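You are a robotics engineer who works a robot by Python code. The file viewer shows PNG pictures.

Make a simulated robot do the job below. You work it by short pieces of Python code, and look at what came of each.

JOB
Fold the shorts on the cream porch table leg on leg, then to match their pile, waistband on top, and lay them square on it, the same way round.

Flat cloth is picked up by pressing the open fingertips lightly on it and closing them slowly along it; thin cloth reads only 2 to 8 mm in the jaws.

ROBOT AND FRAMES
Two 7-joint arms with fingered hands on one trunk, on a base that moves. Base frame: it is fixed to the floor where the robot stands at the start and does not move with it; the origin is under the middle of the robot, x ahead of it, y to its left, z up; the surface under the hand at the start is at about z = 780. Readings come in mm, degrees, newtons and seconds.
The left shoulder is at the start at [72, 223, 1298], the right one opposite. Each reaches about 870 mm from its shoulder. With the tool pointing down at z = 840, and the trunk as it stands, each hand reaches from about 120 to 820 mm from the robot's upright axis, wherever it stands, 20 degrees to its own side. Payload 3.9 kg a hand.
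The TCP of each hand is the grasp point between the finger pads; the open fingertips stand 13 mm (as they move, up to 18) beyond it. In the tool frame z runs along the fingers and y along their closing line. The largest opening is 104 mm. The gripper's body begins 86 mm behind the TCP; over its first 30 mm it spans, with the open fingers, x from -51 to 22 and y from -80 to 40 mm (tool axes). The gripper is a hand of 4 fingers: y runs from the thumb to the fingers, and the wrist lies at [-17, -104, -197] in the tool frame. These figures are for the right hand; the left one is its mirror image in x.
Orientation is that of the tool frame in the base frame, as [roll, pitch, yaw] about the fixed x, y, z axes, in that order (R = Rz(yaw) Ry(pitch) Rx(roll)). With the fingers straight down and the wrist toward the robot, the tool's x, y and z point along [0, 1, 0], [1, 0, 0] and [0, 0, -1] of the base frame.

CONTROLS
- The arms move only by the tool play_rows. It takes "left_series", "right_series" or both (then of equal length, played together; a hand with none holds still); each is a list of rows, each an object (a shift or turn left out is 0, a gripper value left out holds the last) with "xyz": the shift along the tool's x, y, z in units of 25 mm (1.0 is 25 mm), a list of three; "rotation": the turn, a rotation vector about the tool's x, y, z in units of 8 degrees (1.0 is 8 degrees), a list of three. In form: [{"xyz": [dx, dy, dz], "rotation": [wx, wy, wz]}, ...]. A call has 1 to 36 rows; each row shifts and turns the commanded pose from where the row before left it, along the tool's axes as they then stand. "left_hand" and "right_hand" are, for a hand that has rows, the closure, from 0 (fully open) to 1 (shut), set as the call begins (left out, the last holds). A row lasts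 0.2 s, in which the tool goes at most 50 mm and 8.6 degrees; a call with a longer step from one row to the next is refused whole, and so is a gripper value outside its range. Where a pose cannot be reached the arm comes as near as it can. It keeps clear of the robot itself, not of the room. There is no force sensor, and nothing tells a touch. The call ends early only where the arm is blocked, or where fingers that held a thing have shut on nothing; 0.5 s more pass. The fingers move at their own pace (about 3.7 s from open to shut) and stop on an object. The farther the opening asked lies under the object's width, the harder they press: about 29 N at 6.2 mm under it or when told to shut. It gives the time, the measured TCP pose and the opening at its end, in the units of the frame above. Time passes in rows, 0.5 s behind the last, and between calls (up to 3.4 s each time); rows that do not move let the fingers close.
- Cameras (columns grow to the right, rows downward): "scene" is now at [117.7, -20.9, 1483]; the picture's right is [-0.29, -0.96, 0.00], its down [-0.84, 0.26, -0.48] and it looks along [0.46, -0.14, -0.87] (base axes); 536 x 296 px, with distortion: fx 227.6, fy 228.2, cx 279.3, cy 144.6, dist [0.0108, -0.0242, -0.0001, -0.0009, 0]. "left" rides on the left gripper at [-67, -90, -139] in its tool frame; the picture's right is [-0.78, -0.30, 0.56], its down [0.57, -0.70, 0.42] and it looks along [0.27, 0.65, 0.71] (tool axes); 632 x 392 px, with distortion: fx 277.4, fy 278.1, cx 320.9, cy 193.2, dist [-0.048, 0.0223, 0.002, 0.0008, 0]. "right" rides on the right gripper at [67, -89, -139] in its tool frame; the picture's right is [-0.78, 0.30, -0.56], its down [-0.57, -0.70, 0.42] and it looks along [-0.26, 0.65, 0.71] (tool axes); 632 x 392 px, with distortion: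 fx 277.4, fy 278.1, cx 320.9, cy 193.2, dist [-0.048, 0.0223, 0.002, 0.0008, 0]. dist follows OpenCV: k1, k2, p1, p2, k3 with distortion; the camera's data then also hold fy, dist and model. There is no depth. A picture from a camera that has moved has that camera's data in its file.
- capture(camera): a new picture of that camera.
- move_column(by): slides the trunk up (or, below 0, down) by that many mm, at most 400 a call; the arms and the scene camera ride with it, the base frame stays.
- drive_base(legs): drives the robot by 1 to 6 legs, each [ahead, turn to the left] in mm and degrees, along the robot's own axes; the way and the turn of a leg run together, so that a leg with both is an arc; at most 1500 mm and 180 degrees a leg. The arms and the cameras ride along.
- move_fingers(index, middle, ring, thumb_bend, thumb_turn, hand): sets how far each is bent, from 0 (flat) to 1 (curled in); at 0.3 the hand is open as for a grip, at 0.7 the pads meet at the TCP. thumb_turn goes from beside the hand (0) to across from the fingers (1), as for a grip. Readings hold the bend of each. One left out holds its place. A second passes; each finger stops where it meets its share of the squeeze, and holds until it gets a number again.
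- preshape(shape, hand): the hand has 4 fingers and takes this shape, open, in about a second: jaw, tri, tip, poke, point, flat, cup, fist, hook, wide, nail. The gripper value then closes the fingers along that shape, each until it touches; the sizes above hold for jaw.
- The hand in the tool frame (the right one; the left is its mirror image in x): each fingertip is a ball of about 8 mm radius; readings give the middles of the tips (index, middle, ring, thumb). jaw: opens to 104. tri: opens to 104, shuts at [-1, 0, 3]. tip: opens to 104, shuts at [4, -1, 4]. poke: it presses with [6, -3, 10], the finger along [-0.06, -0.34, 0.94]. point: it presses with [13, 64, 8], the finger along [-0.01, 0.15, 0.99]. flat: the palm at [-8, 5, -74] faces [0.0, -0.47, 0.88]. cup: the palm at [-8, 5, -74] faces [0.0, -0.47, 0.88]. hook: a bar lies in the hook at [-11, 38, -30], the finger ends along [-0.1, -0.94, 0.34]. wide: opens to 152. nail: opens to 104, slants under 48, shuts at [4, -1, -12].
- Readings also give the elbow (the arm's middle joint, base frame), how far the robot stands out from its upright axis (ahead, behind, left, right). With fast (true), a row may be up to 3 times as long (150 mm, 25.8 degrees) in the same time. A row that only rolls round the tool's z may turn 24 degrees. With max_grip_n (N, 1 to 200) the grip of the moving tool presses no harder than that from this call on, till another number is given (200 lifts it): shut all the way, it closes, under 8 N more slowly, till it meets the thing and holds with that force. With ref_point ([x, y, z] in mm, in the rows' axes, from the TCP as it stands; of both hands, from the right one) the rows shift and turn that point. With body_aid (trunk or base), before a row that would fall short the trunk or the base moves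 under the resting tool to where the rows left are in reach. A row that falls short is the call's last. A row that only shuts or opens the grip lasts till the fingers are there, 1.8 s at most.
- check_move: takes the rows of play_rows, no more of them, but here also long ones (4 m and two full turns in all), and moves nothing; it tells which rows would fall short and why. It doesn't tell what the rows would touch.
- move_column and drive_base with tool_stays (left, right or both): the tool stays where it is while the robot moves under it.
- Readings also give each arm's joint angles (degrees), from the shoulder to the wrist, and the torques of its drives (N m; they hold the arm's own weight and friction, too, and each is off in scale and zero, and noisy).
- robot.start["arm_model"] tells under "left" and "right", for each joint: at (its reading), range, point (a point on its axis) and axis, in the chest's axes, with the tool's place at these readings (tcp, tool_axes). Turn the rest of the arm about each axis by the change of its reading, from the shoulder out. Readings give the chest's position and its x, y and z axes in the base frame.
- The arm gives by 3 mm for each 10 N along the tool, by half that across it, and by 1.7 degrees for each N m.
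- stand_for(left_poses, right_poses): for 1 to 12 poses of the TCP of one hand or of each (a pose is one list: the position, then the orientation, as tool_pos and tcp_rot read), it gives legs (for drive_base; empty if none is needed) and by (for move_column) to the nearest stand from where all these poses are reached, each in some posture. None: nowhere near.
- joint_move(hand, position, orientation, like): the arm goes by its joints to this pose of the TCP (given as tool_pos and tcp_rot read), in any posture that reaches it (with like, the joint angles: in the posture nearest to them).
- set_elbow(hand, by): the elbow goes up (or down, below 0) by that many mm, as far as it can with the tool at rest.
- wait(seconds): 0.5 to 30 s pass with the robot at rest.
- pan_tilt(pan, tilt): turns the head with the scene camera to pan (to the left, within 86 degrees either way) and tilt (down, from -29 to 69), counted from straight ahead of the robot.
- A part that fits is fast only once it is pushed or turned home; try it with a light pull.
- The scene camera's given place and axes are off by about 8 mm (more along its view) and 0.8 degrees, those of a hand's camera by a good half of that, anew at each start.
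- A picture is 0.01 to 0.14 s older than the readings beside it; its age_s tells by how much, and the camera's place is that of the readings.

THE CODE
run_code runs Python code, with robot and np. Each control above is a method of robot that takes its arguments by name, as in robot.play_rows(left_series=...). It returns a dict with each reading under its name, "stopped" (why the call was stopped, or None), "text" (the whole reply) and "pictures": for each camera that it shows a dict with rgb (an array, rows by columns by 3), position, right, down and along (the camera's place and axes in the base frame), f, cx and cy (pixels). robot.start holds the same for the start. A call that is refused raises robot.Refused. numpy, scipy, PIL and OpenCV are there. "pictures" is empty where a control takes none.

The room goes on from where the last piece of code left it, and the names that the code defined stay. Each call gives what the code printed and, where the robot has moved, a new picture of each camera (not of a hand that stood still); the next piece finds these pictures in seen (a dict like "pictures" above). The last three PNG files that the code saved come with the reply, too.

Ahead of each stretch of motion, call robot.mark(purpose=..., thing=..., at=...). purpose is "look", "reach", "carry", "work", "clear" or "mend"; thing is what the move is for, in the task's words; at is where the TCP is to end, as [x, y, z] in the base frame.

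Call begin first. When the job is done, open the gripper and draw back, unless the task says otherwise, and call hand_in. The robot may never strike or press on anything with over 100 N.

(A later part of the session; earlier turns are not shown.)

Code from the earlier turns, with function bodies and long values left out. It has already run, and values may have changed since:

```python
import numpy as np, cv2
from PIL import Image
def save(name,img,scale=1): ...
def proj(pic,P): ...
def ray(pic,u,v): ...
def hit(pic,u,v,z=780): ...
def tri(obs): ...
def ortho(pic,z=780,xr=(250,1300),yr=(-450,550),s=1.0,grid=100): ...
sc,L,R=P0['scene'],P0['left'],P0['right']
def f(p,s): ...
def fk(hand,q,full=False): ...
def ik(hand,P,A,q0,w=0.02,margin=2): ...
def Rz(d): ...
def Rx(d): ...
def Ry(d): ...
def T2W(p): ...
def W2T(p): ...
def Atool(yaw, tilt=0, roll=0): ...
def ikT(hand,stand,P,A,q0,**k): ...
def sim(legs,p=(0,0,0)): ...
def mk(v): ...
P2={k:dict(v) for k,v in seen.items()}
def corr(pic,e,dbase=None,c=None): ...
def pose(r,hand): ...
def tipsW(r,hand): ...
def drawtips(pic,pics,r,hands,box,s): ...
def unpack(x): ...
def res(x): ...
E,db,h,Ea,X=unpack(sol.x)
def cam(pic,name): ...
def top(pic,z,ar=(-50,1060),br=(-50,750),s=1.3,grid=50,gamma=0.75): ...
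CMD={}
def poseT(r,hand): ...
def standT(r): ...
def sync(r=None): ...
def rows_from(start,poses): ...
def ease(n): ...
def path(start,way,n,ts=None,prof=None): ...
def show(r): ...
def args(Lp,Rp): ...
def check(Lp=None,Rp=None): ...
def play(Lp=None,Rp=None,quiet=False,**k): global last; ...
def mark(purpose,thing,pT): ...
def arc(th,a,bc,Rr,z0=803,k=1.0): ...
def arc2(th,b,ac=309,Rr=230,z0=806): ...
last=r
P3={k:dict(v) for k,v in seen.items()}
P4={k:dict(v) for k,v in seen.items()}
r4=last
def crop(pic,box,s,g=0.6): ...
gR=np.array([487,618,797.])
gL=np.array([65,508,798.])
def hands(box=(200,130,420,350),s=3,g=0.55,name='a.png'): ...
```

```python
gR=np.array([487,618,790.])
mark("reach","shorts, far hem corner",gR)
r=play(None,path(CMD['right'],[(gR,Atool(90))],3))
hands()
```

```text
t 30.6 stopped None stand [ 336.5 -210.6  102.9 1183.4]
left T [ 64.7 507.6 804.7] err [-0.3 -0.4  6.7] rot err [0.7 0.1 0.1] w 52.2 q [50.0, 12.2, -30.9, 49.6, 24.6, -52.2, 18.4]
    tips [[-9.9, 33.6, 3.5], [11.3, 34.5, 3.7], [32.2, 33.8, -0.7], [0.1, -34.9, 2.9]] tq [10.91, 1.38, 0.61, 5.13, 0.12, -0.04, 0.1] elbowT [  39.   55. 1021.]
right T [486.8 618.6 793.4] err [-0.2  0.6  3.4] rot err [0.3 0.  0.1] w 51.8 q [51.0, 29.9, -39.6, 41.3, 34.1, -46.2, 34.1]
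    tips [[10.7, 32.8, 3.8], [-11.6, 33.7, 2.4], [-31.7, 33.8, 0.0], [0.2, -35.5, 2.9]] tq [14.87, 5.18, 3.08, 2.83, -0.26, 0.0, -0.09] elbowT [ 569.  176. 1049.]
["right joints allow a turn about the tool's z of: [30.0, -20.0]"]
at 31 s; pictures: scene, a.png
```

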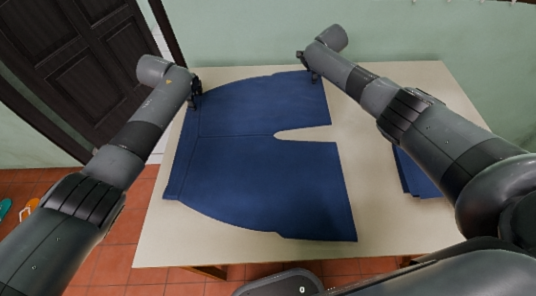

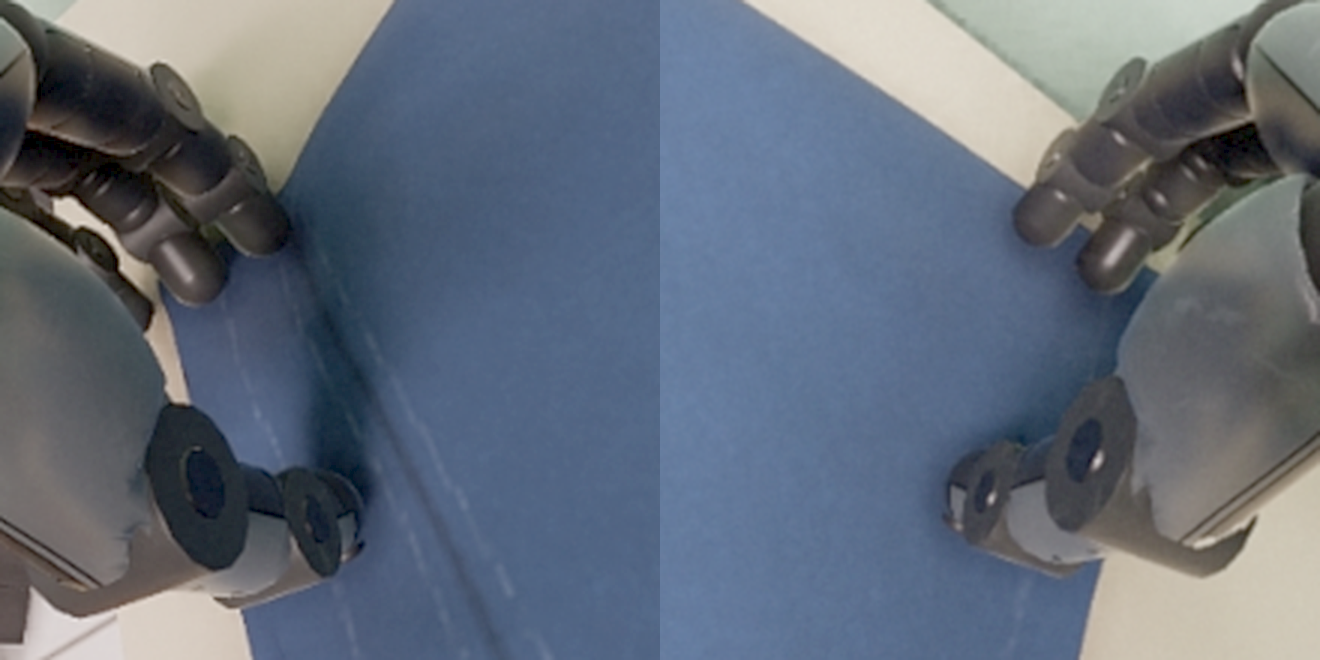

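```python
n=11
prof=np.clip(np.arange(1,n+1)/9,0,1)
gR=np.array([487,596,790.]); gL=np.array([65,486,799.5])
mark("reach","shorts, pinch far waist and hem corners",gR)
r=play(path(CMD['left'],[(gL,Atool(90))],n,prof=prof),path(CMD['right'],[(gR,Atool(90))],n,prof=prof),left_hand=1.0,right_hand=1.0)
hands()
```

```text
t 33.3 stopped None stand [ 336.5 -210.   102.9 1183. ]
left T [ 66.3 486.1 804.8] err [1.3 0.1 5.3] rot err [ 0.4 -0.1 -0.1] w 0.0 q [44.4, 14.3, -30.2, 59.5, 22.4, -56.3, 19.9]
    tips [[-7.4, 7.4, 4.5], [10.6, 6.3, 4.2], [29.2, 1.3, 0.6], [-0.5, -11.9, 3.5]] tq [10.85, 4.98, 1.57, 4.86, -0.73, -0.23, -0.12] elbowT [  26.   33. 1001.]
right T [485.6 597.9 794.9] err [-1.4  1.9  4.9] rot err [0.5 0.1 0.2] w 0.0 q [44.6, 33.7, -37.8, 54.1, 30.3, -50.4, 38.7]
    tips [[6.9, 2.4, 3.5], [-10.6, 3.9, 3.4], [-28.8, -0.2, 0.1], [0.0, -16.5, 4.1]] tq [11.18, 5.63, 3.16, 2.25, -0.27, -0.39, -0.1] elbowT [ 598.  159. 1032.]
["left joints allow a turn about the tool's z of: [40.0, -60.0]", "right joints allow a turn about the tool's z of: [50.0, -40.0]"]
at 33 s; pictures: scene, right, left, a.png
```

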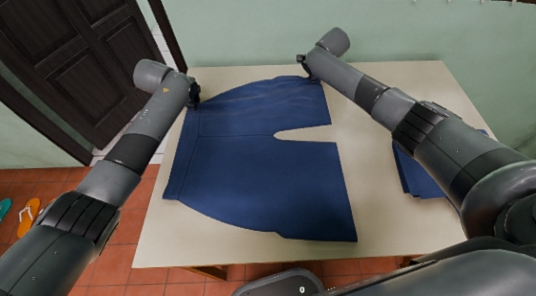

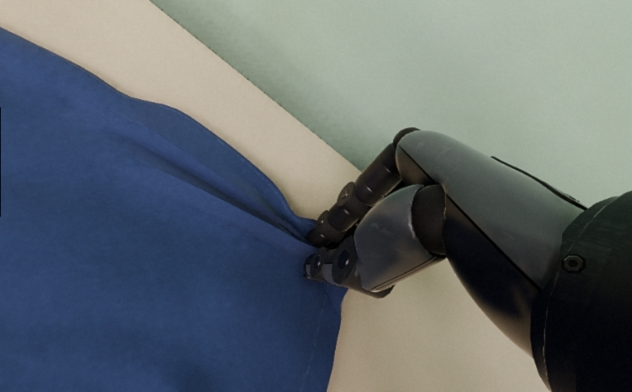

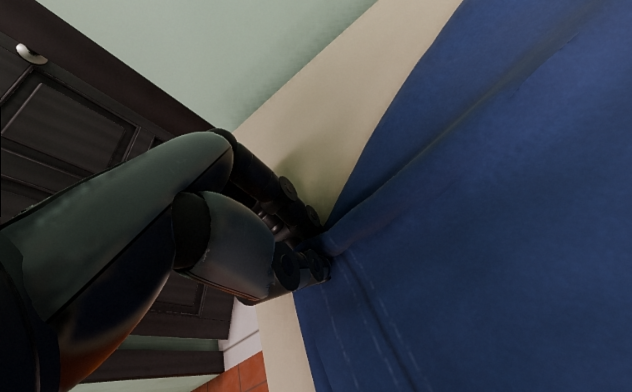

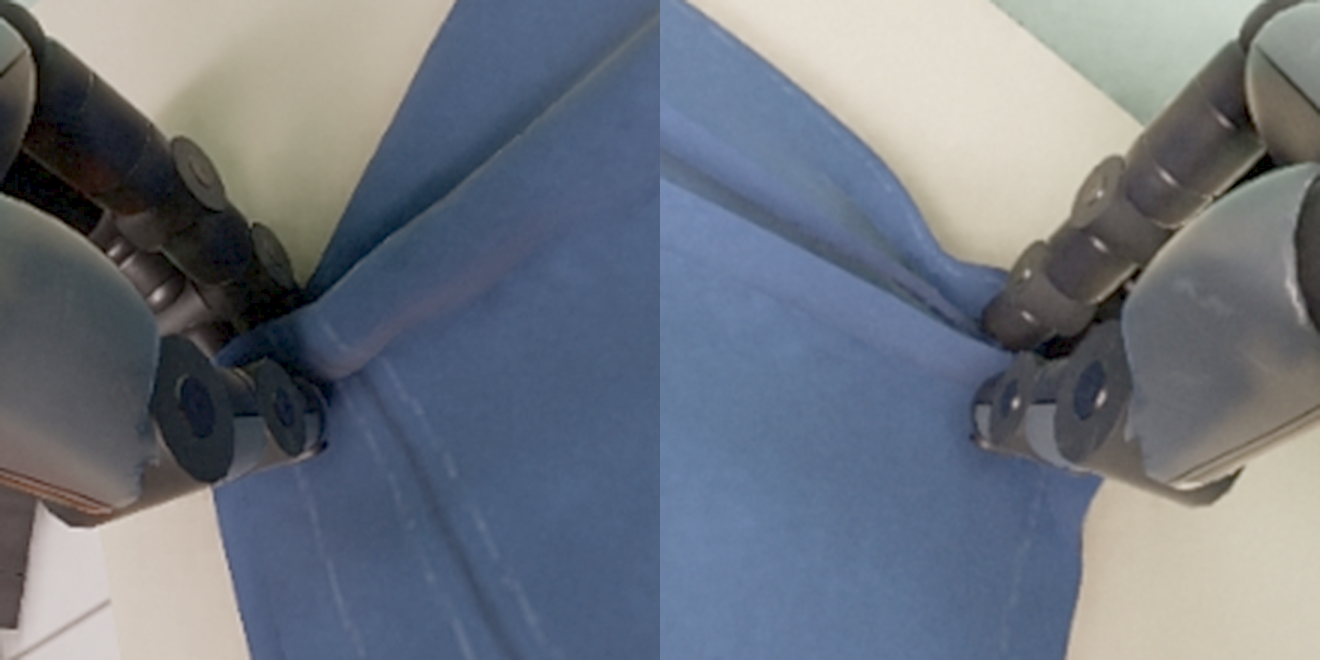

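```python
def f1(th,shr=0):
    s=np.sin(np.radians(th))
    return (arc(th,65+4*s,351,135-8*s,804),Atool(90)),(arc(th,487-6*s,348,249-14*s,794),Atool(90))
ths=50*ease(10)
Lp=[f1(t)[0] for t in ths]; Rp=[f1(t)[1] for t in ths]
mark("work","shorts, fold leg on leg",Rp[-1][0])
r=play(Lp,Rp)
save('a.png',crop(robot.capture(camera='scene')['pictures']['scene'],(120,20,420,280),4,0.7))
```

```text
t 36.5 stopped None stand [ 336.2 -207.5  102.9 1182.6]
left T [ 67.6 433.7 901.4] err [-0.5 -0.2 -1.3] rot err [-0.2  0.   0. ] w 0.0 q [38.0, 20.1, -25.2, 87.3, 22.0, -76.8, 22.4]
    tips [[-7.4, 7.4, 4.5], [10.6, 6.3, 4.2], [29.2, 1.3, 0.6], [0.1, -10.0, 3.6]] tq [14.69, 3.27, 3.22, 8.69, -1.3, 0.83, 0.01] elbowT [ -5.   4. 985.]
right T [482.5 501.5 975.1] err [ 0.1  0.3 -1.4] rot err [0.1 0.  0.1] w 0.0 q [35.8, 51.8, -25.8, 101.4, 36.1, -82.1, 47.5]
    tips [[7.8, 4.3, 5.5], [-9.9, 6.0, 4.3], [-28.8, -0.2, 0.1], [0.4, -11.6, 5.4]] tq [14.55, 8.42, 8.73, 4.11, -1.12, 0.47, -0.01] elbowT [ 693.  127. 1057.]
["left joints allow a turn about the tool's z of: [90.0, -110.0]", "right joints allow a turn about the tool's z of: [60.0, -120.0]"]
at 37 s; pictures: scene, right, left, a.png
```

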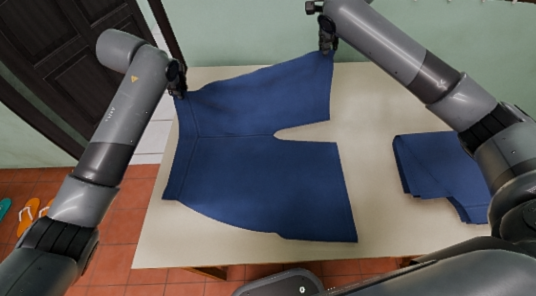

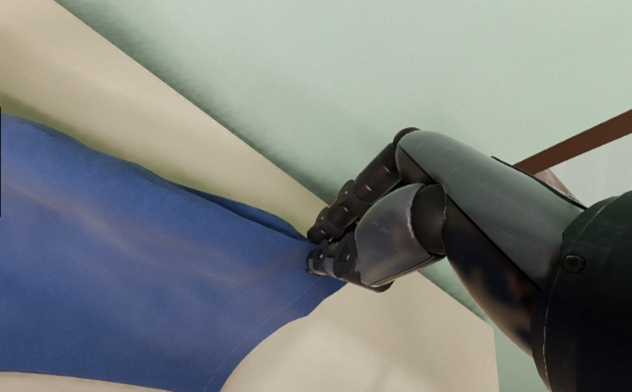

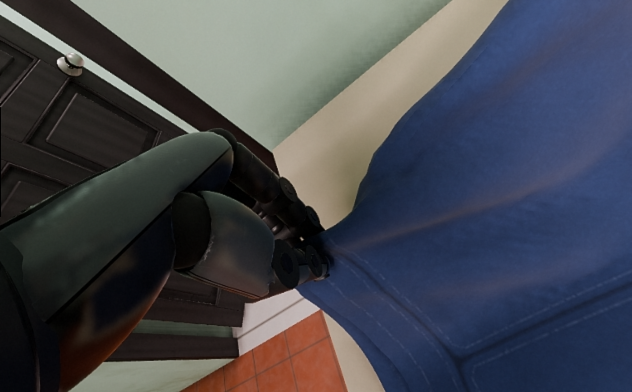

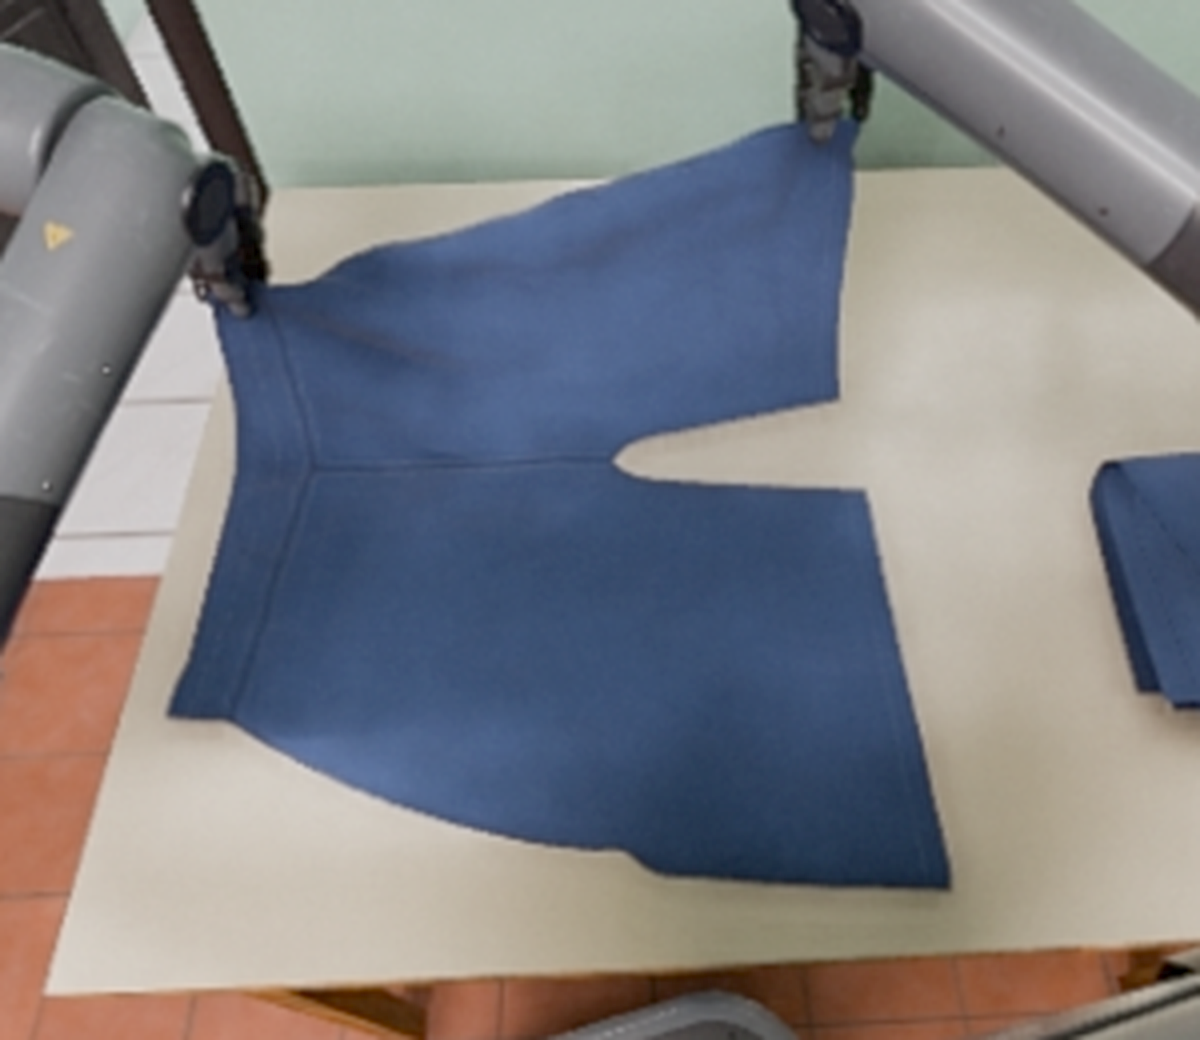

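```python
for z in [1350,1390,1420]:
    st=(336.2,-207.5,102.9,z); print(st); q1=np.array(last['right_joint angles']);q2=np.array(last['left_joint angles'])
    for th in [50,90,110,130,150,180]:
        l,rr=f1(th)
        a=ikT('right',st,*rr,q1); b=ikT('left',st,*l,q2)
        q1,q2=a[0],b[0]
        print(th,a[0].round(),round(a[1]),round(a[2]),'|',b[0].round(),round(b[1]),round(b[2]))
```

```text
(336.2, -207.5, 102.9, 1350)
50 [ 27.  44. -34.  89.  24. -63.  51.] 0 0 | [ 32.  15. -31.  67.  16. -53.  22.] 0 0
90 [  4.  53. -26. 127.  17. -78.  60.] 0 0 | [ 17.  21. -30.  94.  13. -63.  24.] 0 0
110 [-10.  55. -27. 139.   7. -78.  65.] 0 0 | [  9.  23. -30. 102.  10. -63.  25.] 0 0
130 [-27.  48. -31. 142. -10. -72.  63.] 0 0 | [  2.  25. -30. 107.   7. -61.  25.] 0 0
150 [-37.  47. -37. 136. -26. -61.  70.] 0 0 | [ -4.  26. -31. 107.   4. -55.  26.] 0 0
180 [-37.  39. -41. 112. -42. -45.  84.] 0 0 | [ -7.  24. -32.  97.   0. -44.  26.] 0 0
(336.2, -207.5, 102.9, 1390)
50 [ 26.  42. -36.  84.  21. -58.  51.] 0 0 | [ 33.  13. -33.  59.  16. -46.  22.] 0 0
90 [  2.  51. -29. 123.  13. -73.  60.] 0 0 | [ 16.  20. -31.  88.  11. -57.  24.] 0 0
110 [-11.  53. -31. 134.   2. -73.  65.] 0 0 | [  8.  22. -31.  96.   8. -57.  25.] 0 0
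130 [-24.  52. -36. 136. -13. -67.  71.] 0 0 | [  1.  23. -32. 100.   6. -54.  26.] 0 0
150 [-32.  50. -42. 128. -28. -57.  79.] 0 0 | [ -4.  24. -32.  99.   3. -49.  26.] 0 0
180 [-31.  40. -46. 102. -45. -43.  94.] 0 0 | [ -6.  21. -33.  89.  -2. -38.  27.] 0 0
(336.2, -207.5, 102.9, 1420)
50 [ 25.  39. -38.  79.  19. -54.  52.] 0 0 | [ 34.  11. -34.  51.  16. -40.  22.] 0 0
90 [  1.  49. -31. 119.   9. -69.  61.] 0 0 | [ 16.  19. -32.  83.  10. -52.  24.] 0 0
110 [-12.  51. -33. 129.  -1. -69.  66.] 0 0 | [  8.  21. -32.  91.   7. -52.  25.] 0 0
130 [-24.  50. -38. 130. -16. -63.  72.] 0 0 | [  1.  22. -32.  95.   4. -50.  26.] 0 0
150 [-31.  46. -42. 122. -30. -54.  80.] 0 0 | [ -3.  22. -33.  93.   1. -44.  26.] 0 0
180 [-29.  37. -46.  95. -49. -40.  98.] 0 0 | [ -5.  18. -33.  81.  -3. -33.  27.] 0 0
at 37 s; pictures: none, as the robot has not moved
```

```python
mark("work","shorts, fold leg on leg",f1(145)[1][0])
r=robot.move_column(by=210,tool_stays='both'); last=r; show(r); sync()
def f1b(th):
    s=np.sin(np.radians(th)); w=np.clip((th-50)/130,0,1)
    return (arc(th,65+4*s,351,135-8*s-6*w,804+6*w),Atool(90)),(arc(th,487-6*s,348,249-14*s-6*w,794+6*w),Atool(90))
ths=50+95*ease(16)
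Lp=[f1b(t)[0] for t in ths]; Rp=[f1b(t)[1] for t in ths]
c=check(Lp,Rp)
if 'every row is in reach' in c['text']:
    r=play(Lp,Rp)
    save('a.png',crop(robot.capture(camera='scene')['pictures']['scene'],(120,20,420,280),4,0.7))
```

```text
t 40.1 stopped None stand [ 336.2 -207.4  102.9 1392.4]
left T [ 67.9 434.3 901.2] err [-0.2  0.5 -1.5] rot err [-0.1 -0.   0.2] w 0.0 q [33.3, 13.4, -34.1, 58.3, 16.4, -45.0, 23.2]
    tips [[-7.4, 7.4, 4.5], [10.6, 6.3, 4.2], [29.2, 1.3, 0.6], [0.1, -10.0, 3.6]] tq [13.75, 2.4, 2.33, 9.28, -1.27, 0.73, 0.04] elbowT [  30.  -12. 1169.]
right T [482.3 501.  974.2] err [-0.1 -0.1 -2.3] rot err [ 0.1 -0.2  0.2] w 0.0 q [26.0, 42.0, -37.3, 83.3, 20.6, -57.0, 52.0]
    tips [[7.8, 4.3, 5.5], [-9.9, 6.0, 4.3], [-28.8, -0.2, 0.1], [0.4, -11.6, 5.4]] tq [13.88, 7.05, 7.61, 5.45, -1.18, 0.37, 0.05] elbowT [ 669.   93. 1203.]
every row is in reach
left fingertips at the last pose, as now bent (base frame): [[520.0, -185.0, 876.0], [502.0, -189.0, 877.0], [485.0, -197.0, 880.0], [516.0, -203.0, 877.0]]
right fingertips at the last pose, as now bent (base frame): [[931.0, -216.0, 931.0], [949.0, -213.0, 932.0], [968.0, -216.0, 936.0], [941.0, -232.0, 932.0]]
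t 43.8 stopped None stand [ 336.1 -207.4  102.9 1392.9]
left T [ 66.6 247.2 881.4] err [-0.7 -0.5  0.7] rot err [-0.1  0.  -0.4] w 0.0 q [-1.7, 24.8, -33.0, 99.5, 4.1, -50.2, 26.6]
    tips [[-7.4, 7.4, 4.5], [10.6, 6.3, 4.2], [29.2, 1.3, 0.6], [0.1, -10.0, 3.6]] tq [6.6, 1.7, 2.26, 9.54, -1.46, 0.84, 0.05] elbowT [  -5. -197. 1123.]
right T [481.4 154.8 935.5] err [-2.1  0.6  1.4] rot err [-0.2  0.2  0.1] w 0.0 q [-28.4, 52.4, -41.7, 130.8, -23.3, -60.6, 78.4]
    tips [[7.8, 4.3, 5.5], [-9.9, 6.0, 4.3], [-28.8, -0.2, 0.1], [0.4, -11.6, 5.4]] tq [0.83, 4.21, 3.14, 7.19, -1.05, -0.07, -0.03] elbowT [ 767. -148. 1222.]
["left joints allow a turn about the tool's z of: [220.0, -70.0]", "right joints allow a turn about the tool's z of: [90.0, -70.0]"]
at 44 s; pictures: scene, right, left, a.png
```

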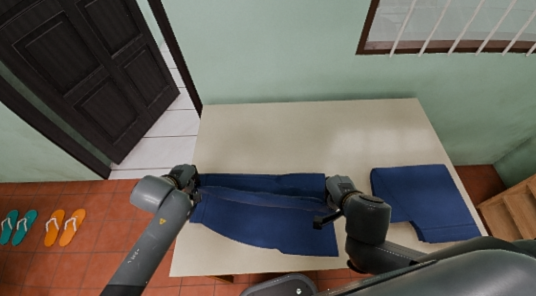

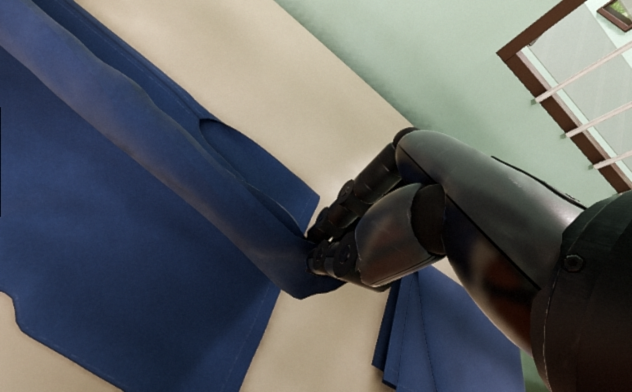

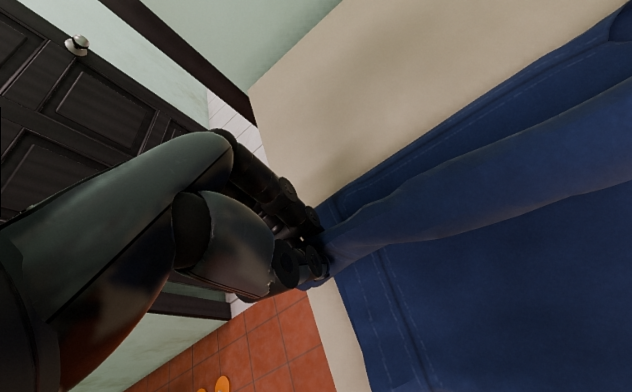

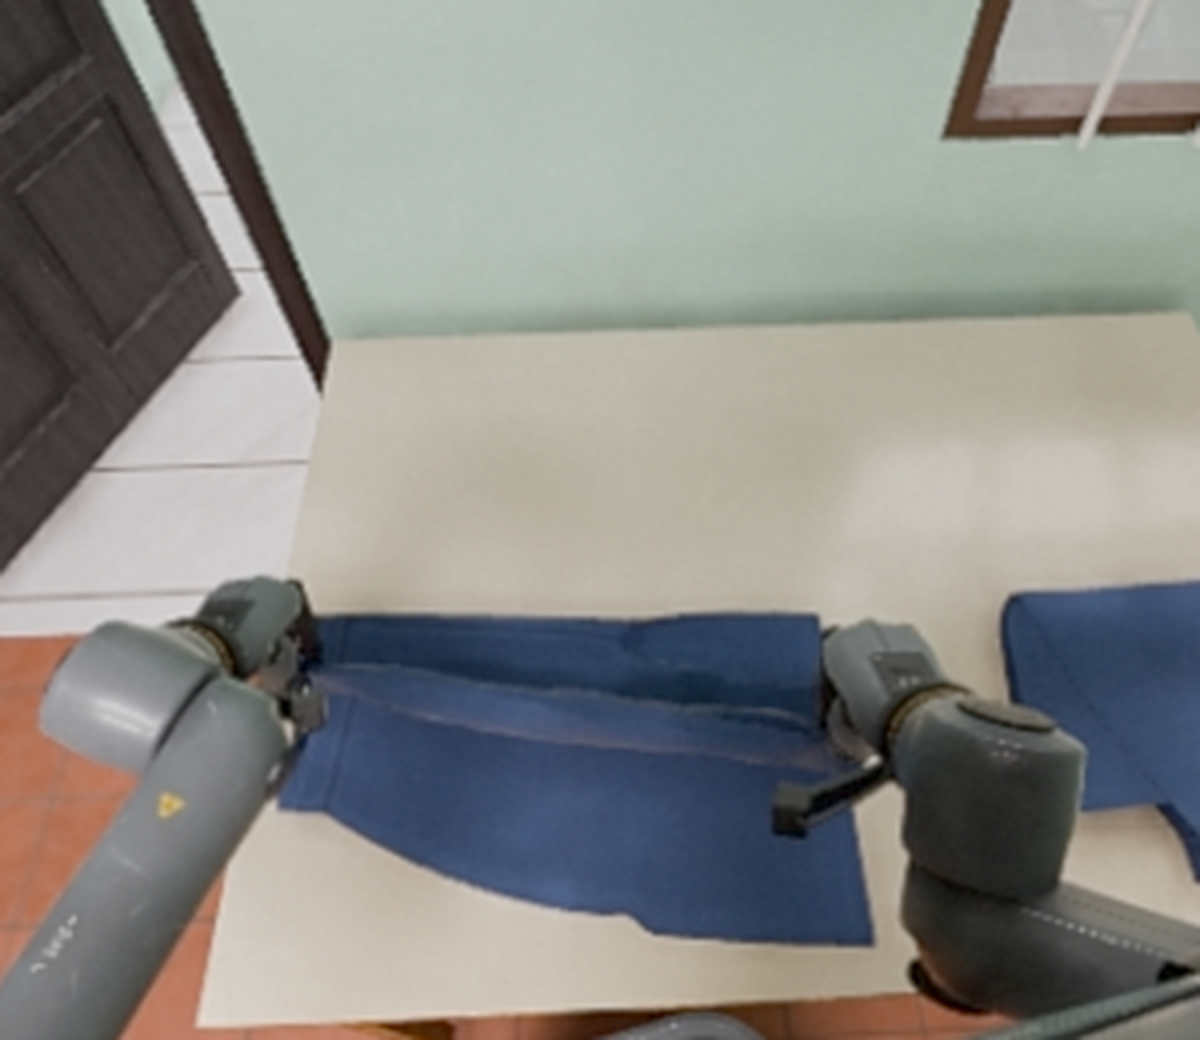

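```python
P5={k:dict(v) for k,v in seen.items()}; r5=last
save('a.png',crop(P5['right'],(0,0,420,392),3,0.6))
save('b.png',crop(P5['left'],(230,0,632,392),3,0.6))
save('c.png',top(cam(P5['scene'],'scene'),793,(-50,700),(-50,500),2))
```

```text
at 44 s; pictures: a.png, b.png, c.png
```

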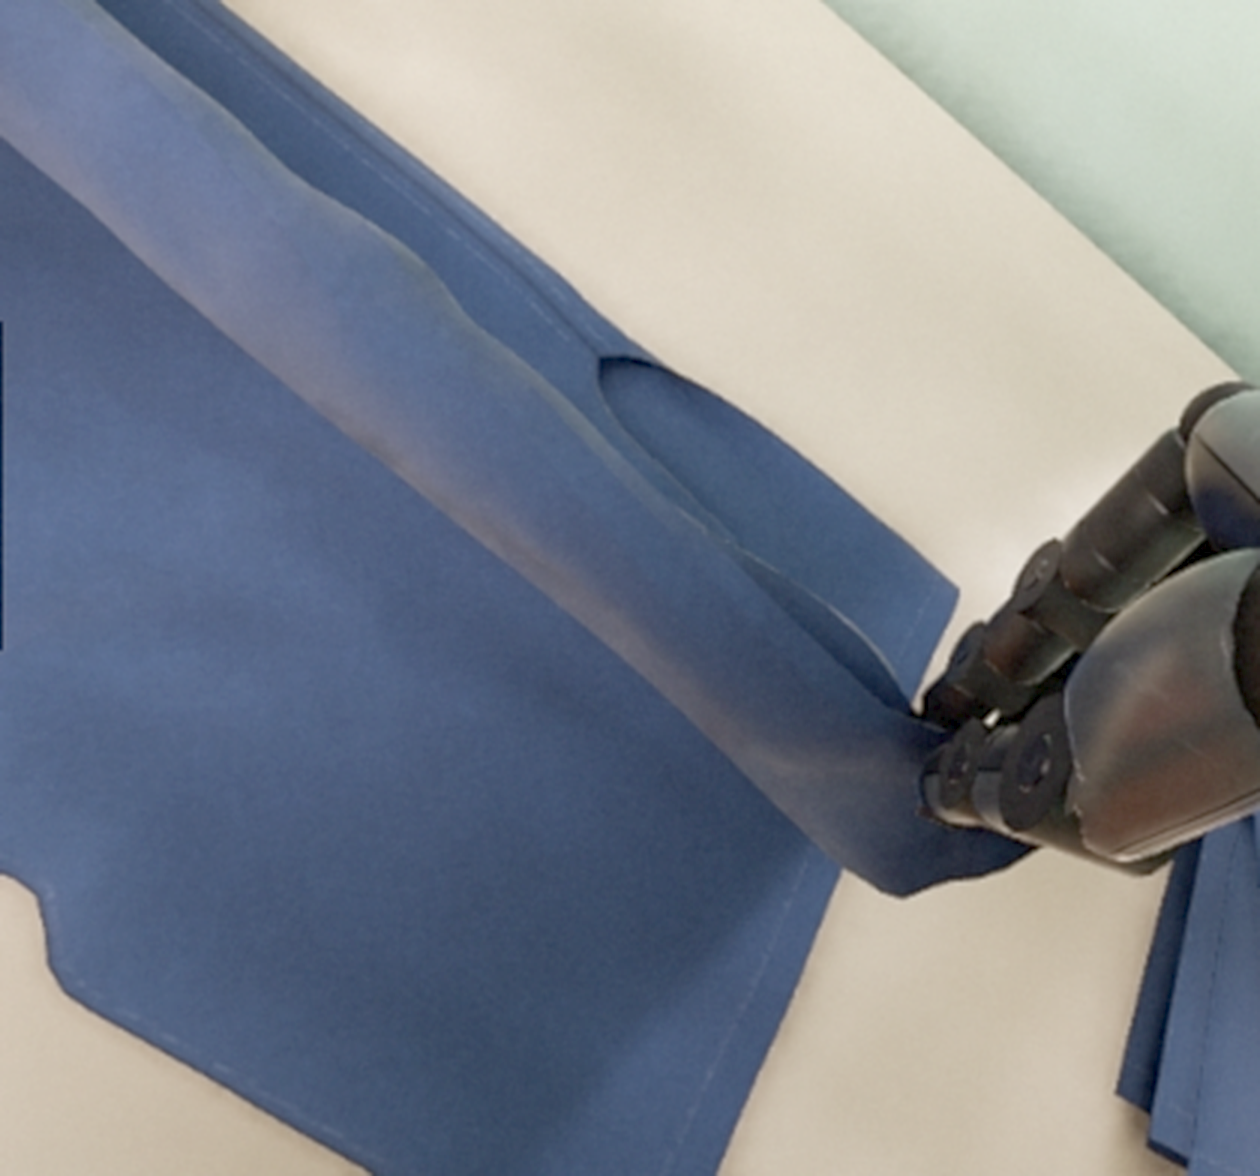

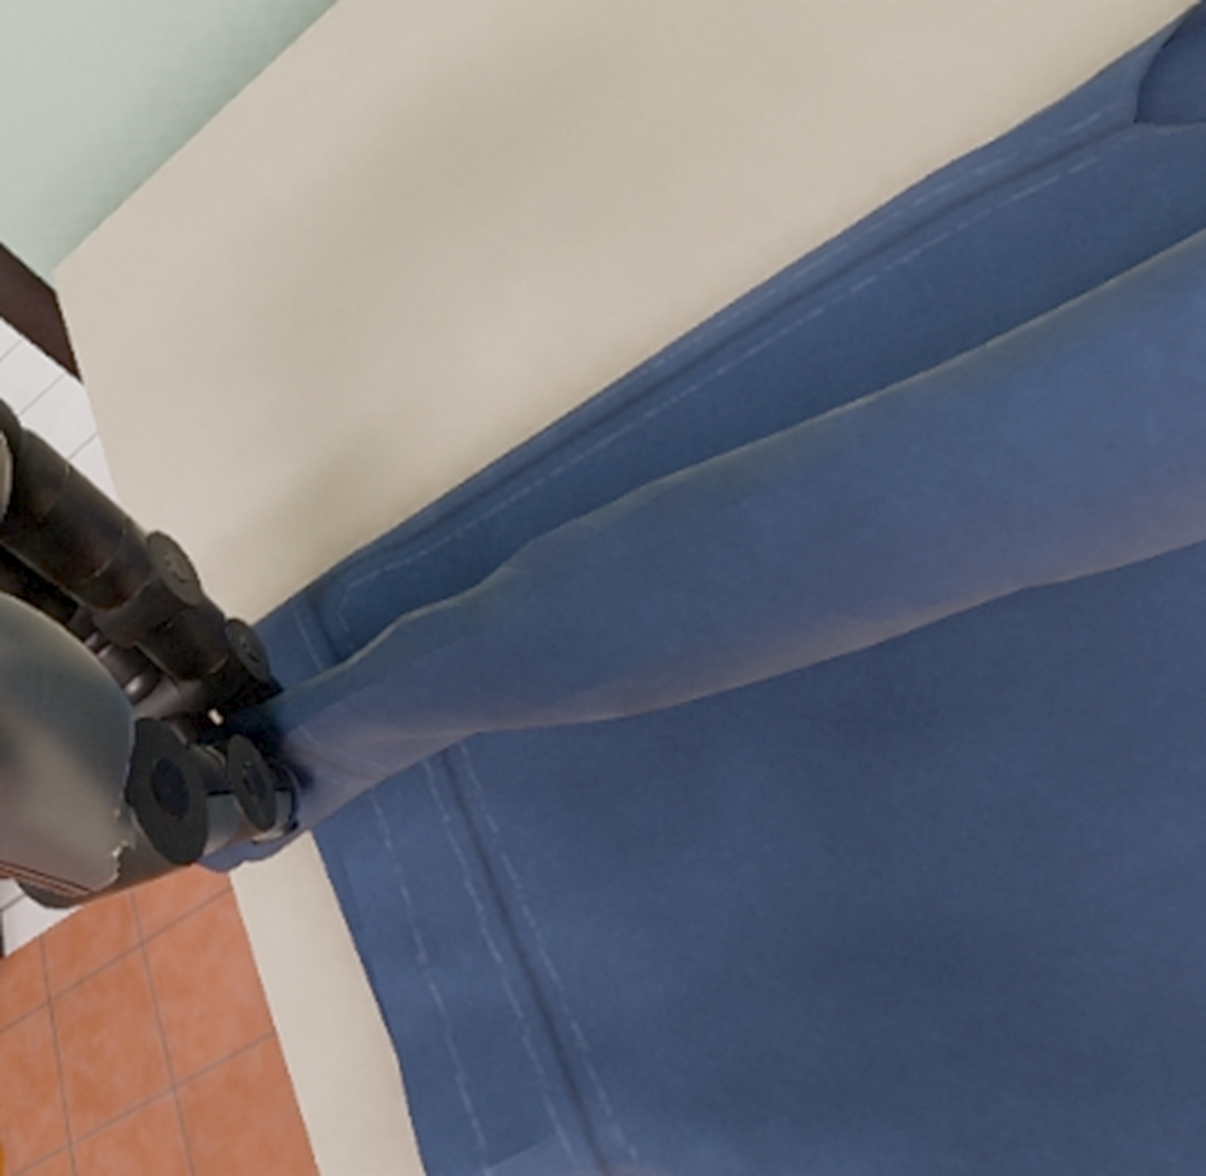

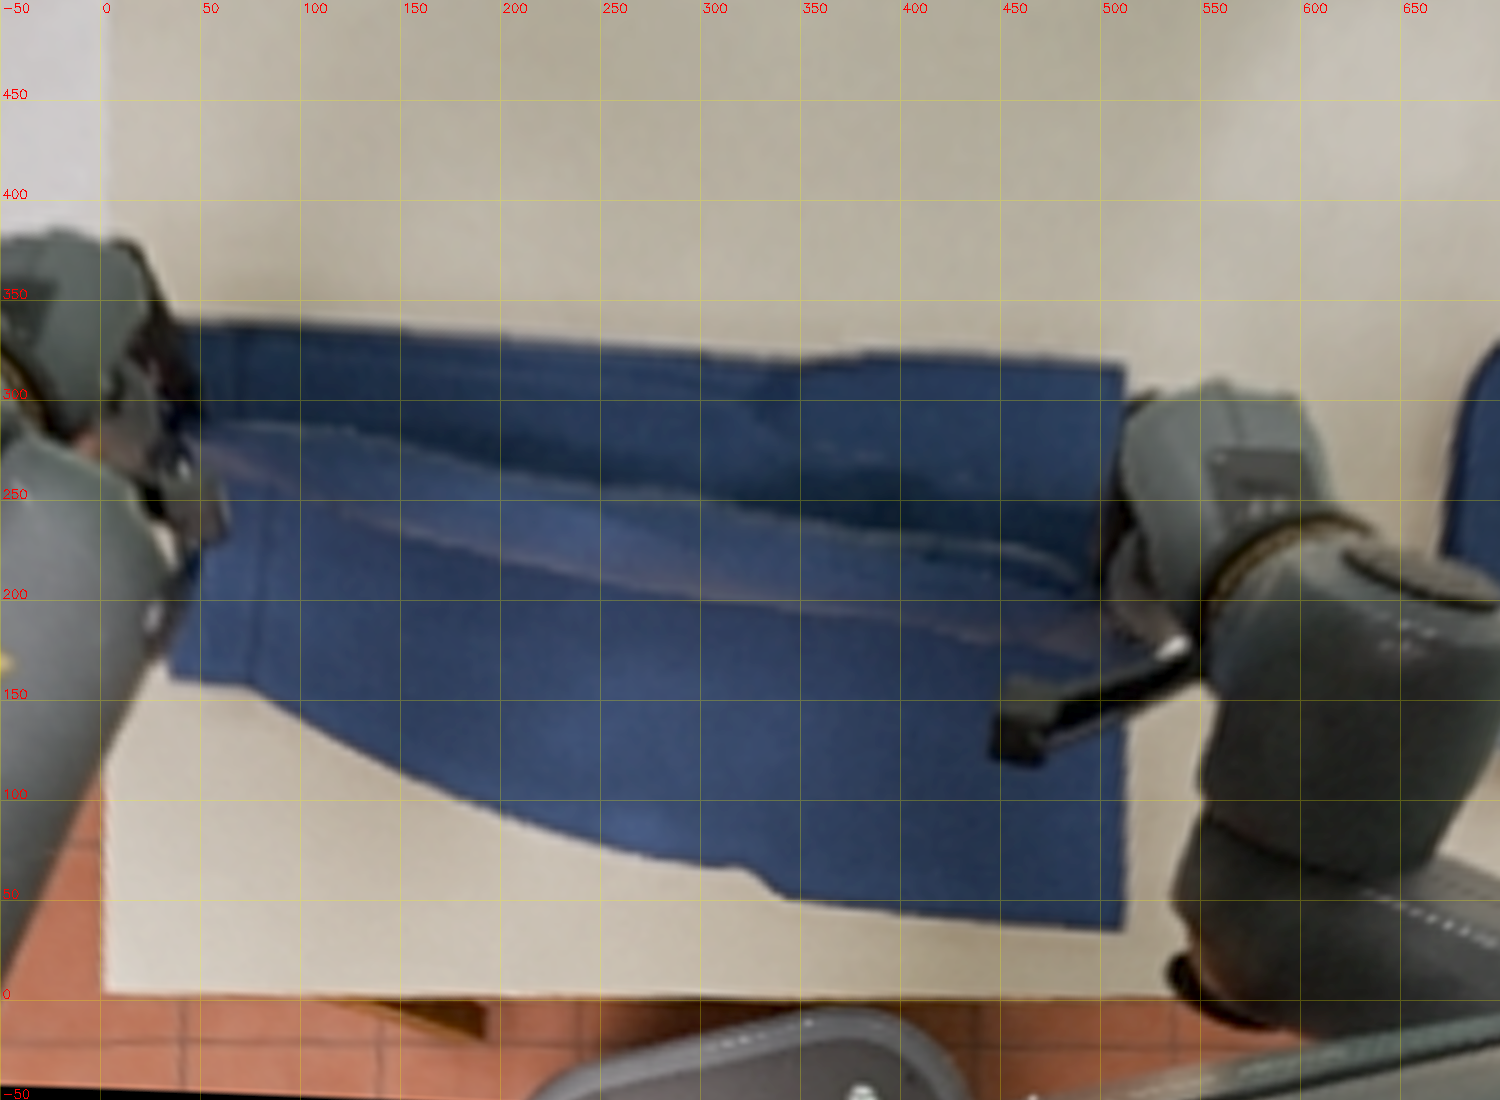

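```python
cR=cam(P5['right'],'right'); cL=cam(P5['left'],'left'); cS=cam(P5['scene'],'scene')
offR=np.array([0,0,10.])   # right arm truly stands higher than told
cR2=dict(cR); cR2['position']=cR['position']+offR
print('crotch',tri([(cR2,*f((600,358),3)),(cL,f((1137,122),3)[0]+230,f((1137,122),3)[1])]))
for z in [795,805,815]:
    print(z,'bandseam',hit(cL,f((318,590),3)[0]+230,f((318,590),3)[1],z).round(),'Rin',hit(cR2,*f((958,590),3),z).round())
st=standT(last)
for tilt in [0,20,30,45]:
    a=ikT('right',st,[485,140,835],Atool(90,tilt),np.array(last['right_joint angles'])); b=ikT('left',st,[66,250,840],Atool(90,tilt),np.array(last['left_joint angles']))
    print(tilt,a[0].round(),round(a[1]),round(a[2]),'|',b[0].round(),round(b[1]),round(b[2]))
    check(path(CMD['left'],[([66,250,840],Atool(90,tilt))],10),path(CMD['right'],[([485,140,835],Atool(90,tilt))],10))
```

```text
crotch (array([326.99, 306.88, 791.05]), [1.1, 1.1])
795 bandseam [ 73. 341. 795.] Rin [518. 316. 795.]
805 bandseam [ 76. 333. 805.] Rin [515. 307. 805.]
815 bandseam [ 79. 324. 815.] Rin [511. 299. 815.]
0 [-27.  44. -46. 110. -34. -49.  87.] 0 0 | [ -1.  22. -34.  91.   2. -44.  27.] 0 0
every row is in reach
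left fingertips at the last pose, as now bent (base frame): [[518.0, -183.0, 836.0], [501.0, -187.0, 837.0], [484.0, -195.0, 840.0], [514.0, -201.0, 837.0]]
right fingertips at the last pose, as now bent (base frame): [[934.0, -230.0, 832.0], [952.0, -227.0, 833.0], [971.0, -230.0, 837.0], [944.0, -246.0, 833.0]]
20 [-23.  48. -56.  99. -69. -54. 123.] 0 0 | [-13.   9. -22.  87. -13. -15.  19.] 0 0
every row is in reach
left fingertips at the last pose, as now bent (base frame): [[518.0, -182.0, 838.0], [501.0, -186.0, 839.0], [484.0, -195.0, 840.0], [514.0, -199.0, 834.0]]
right fingertips at the last pose, as now bent (base frame): [[934.0, -229.0, 834.0], [952.0, -226.0, 835.0], [971.0, -230.0, 837.0], [944.0, -244.0, 829.0]]
30 [-18.  48. -63.  92. -79. -64. 134.] 0 0 | [-16.   3. -17.  84.  -6.  -1.   5.] 0 0
every row is in reach
left fingertips at the last pose, as now bent (base frame): [[518.0, -182.0, 840.0], [501.0, -186.0, 840.0], [484.0, -194.0, 840.0], [514.0, -198.0, 832.0]]
right fingertips at the last pose, as now bent (base frame): [[934.0, -229.0, 835.0], [952.0, -226.0, 836.0], [971.0, -230.0, 837.0], [943.0, -243.0, 827.0]]
45 [-12.  42. -71.  78. -88. -79. 145.] 0 0 | [-15.   5. -19.  75.   6.  22.  -5.] 0 0
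every row is in reach
left fingertips at the last pose, as now bent (base frame): [[518.0, -182.0, 842.0], [501.0, -186.0, 842.0], [484.0, -194.0, 841.0], [513.0, -196.0, 831.0]]
right fingertips at the last pose, as now bent (base frame): [[934.0, -228.0, 837.0], [952.0, -225.0, 838.0], [971.0, -230.0, 837.0], [943.0, -240.0, 825.0]]
at 44 s; pictures: scene
```

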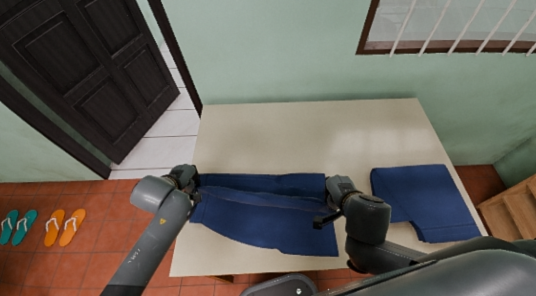

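```python
Rp=path(CMD['right'],[([483,215,980],Atool(90,18)),([482,280,1000],Atool(90,35))],10)
Lp=path(CMD['left'],[([68,277,902],Atool(90,18)),([68,308,912],Atool(90,35))],10)
c=check(Lp,Rp)
if 'every row is in reach' in c['text']:
    mark("mend","shorts, bring the fold back to the centre seam",Rp[-1][0])
    r=play(Lp,Rp)
    def pics(): return {k:robot.capture(camera=k)['pictures'][k] for k in ['scene','left','right']}
    P6=pics()
    save('a.png',crop(P6['right'],(0,0,420,392),3,0.6))
    save('b.png',crop(P6['left'],(230,0,632,392),3,0.6))
    save('c.png',top(cam(P6['scene'],'scene'),793,(-50,700),(-50,500),2))
```

```text
every row is in reach
left fingertips at the last pose, as now bent (base frame): [[511.0, -124.0, 913.0], [494.0, -128.0, 913.0], [477.0, -137.0, 913.0], [506.0, -140.0, 904.0]]
right fingertips at the last pose, as now bent (base frame): [[910.0, -90.0, 1000.0], [928.0, -87.0, 1001.0], [947.0, -92.0, 1001.0], [920.0, -103.0, 991.0]]
t 46.3 stopped None stand [ 336.1 -207.5  102.9 1392.8]
left T [ 67.6 307.5 913.2] err [-0.4 -0.5  1.2] rot err [-0.1  0.  -0.3] w 0.0 q [-10.9, 4.9, -18.0, 86.8, -24.3, -3.7, 26.5]
    tips [[-7.4, 7.4, 4.5], [10.5, 5.7, 5.5], [29.2, 1.3, 0.6], [-0.1, -9.4, 2.2]] tq [5.17, -2.25, 0.15, 10.69, -0.86, 1.23, 0.02] elbowT [  94. -221. 1104.]
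right T [ 480.5  280.1 1001.4] err [-1.5  0.1  1.4] rot err [-0.1  0.   0. ] w 0.0 q [-24.0, 45.9, -34.8, 116.3, -63.0, -48.4, 102.3]
    tips [[6.1, 5.9, 4.9], [-11.9, 5.2, 5.9], [-28.8, -0.2, 0.1], [0.9, -10.9, 3.3]] tq [2.09, 4.45, 4.21, 7.41, -0.82, -0.32, 0.09] elbowT [ 746. -137. 1193.]
["left joints allow a turn about the tool's z of: [320.0, -10.0]", "right joints allow a turn about the tool's z of: [90.0, -350.0]"]
at 46 s; pictures: scene, right, left, a.png, b.png, c.png
```

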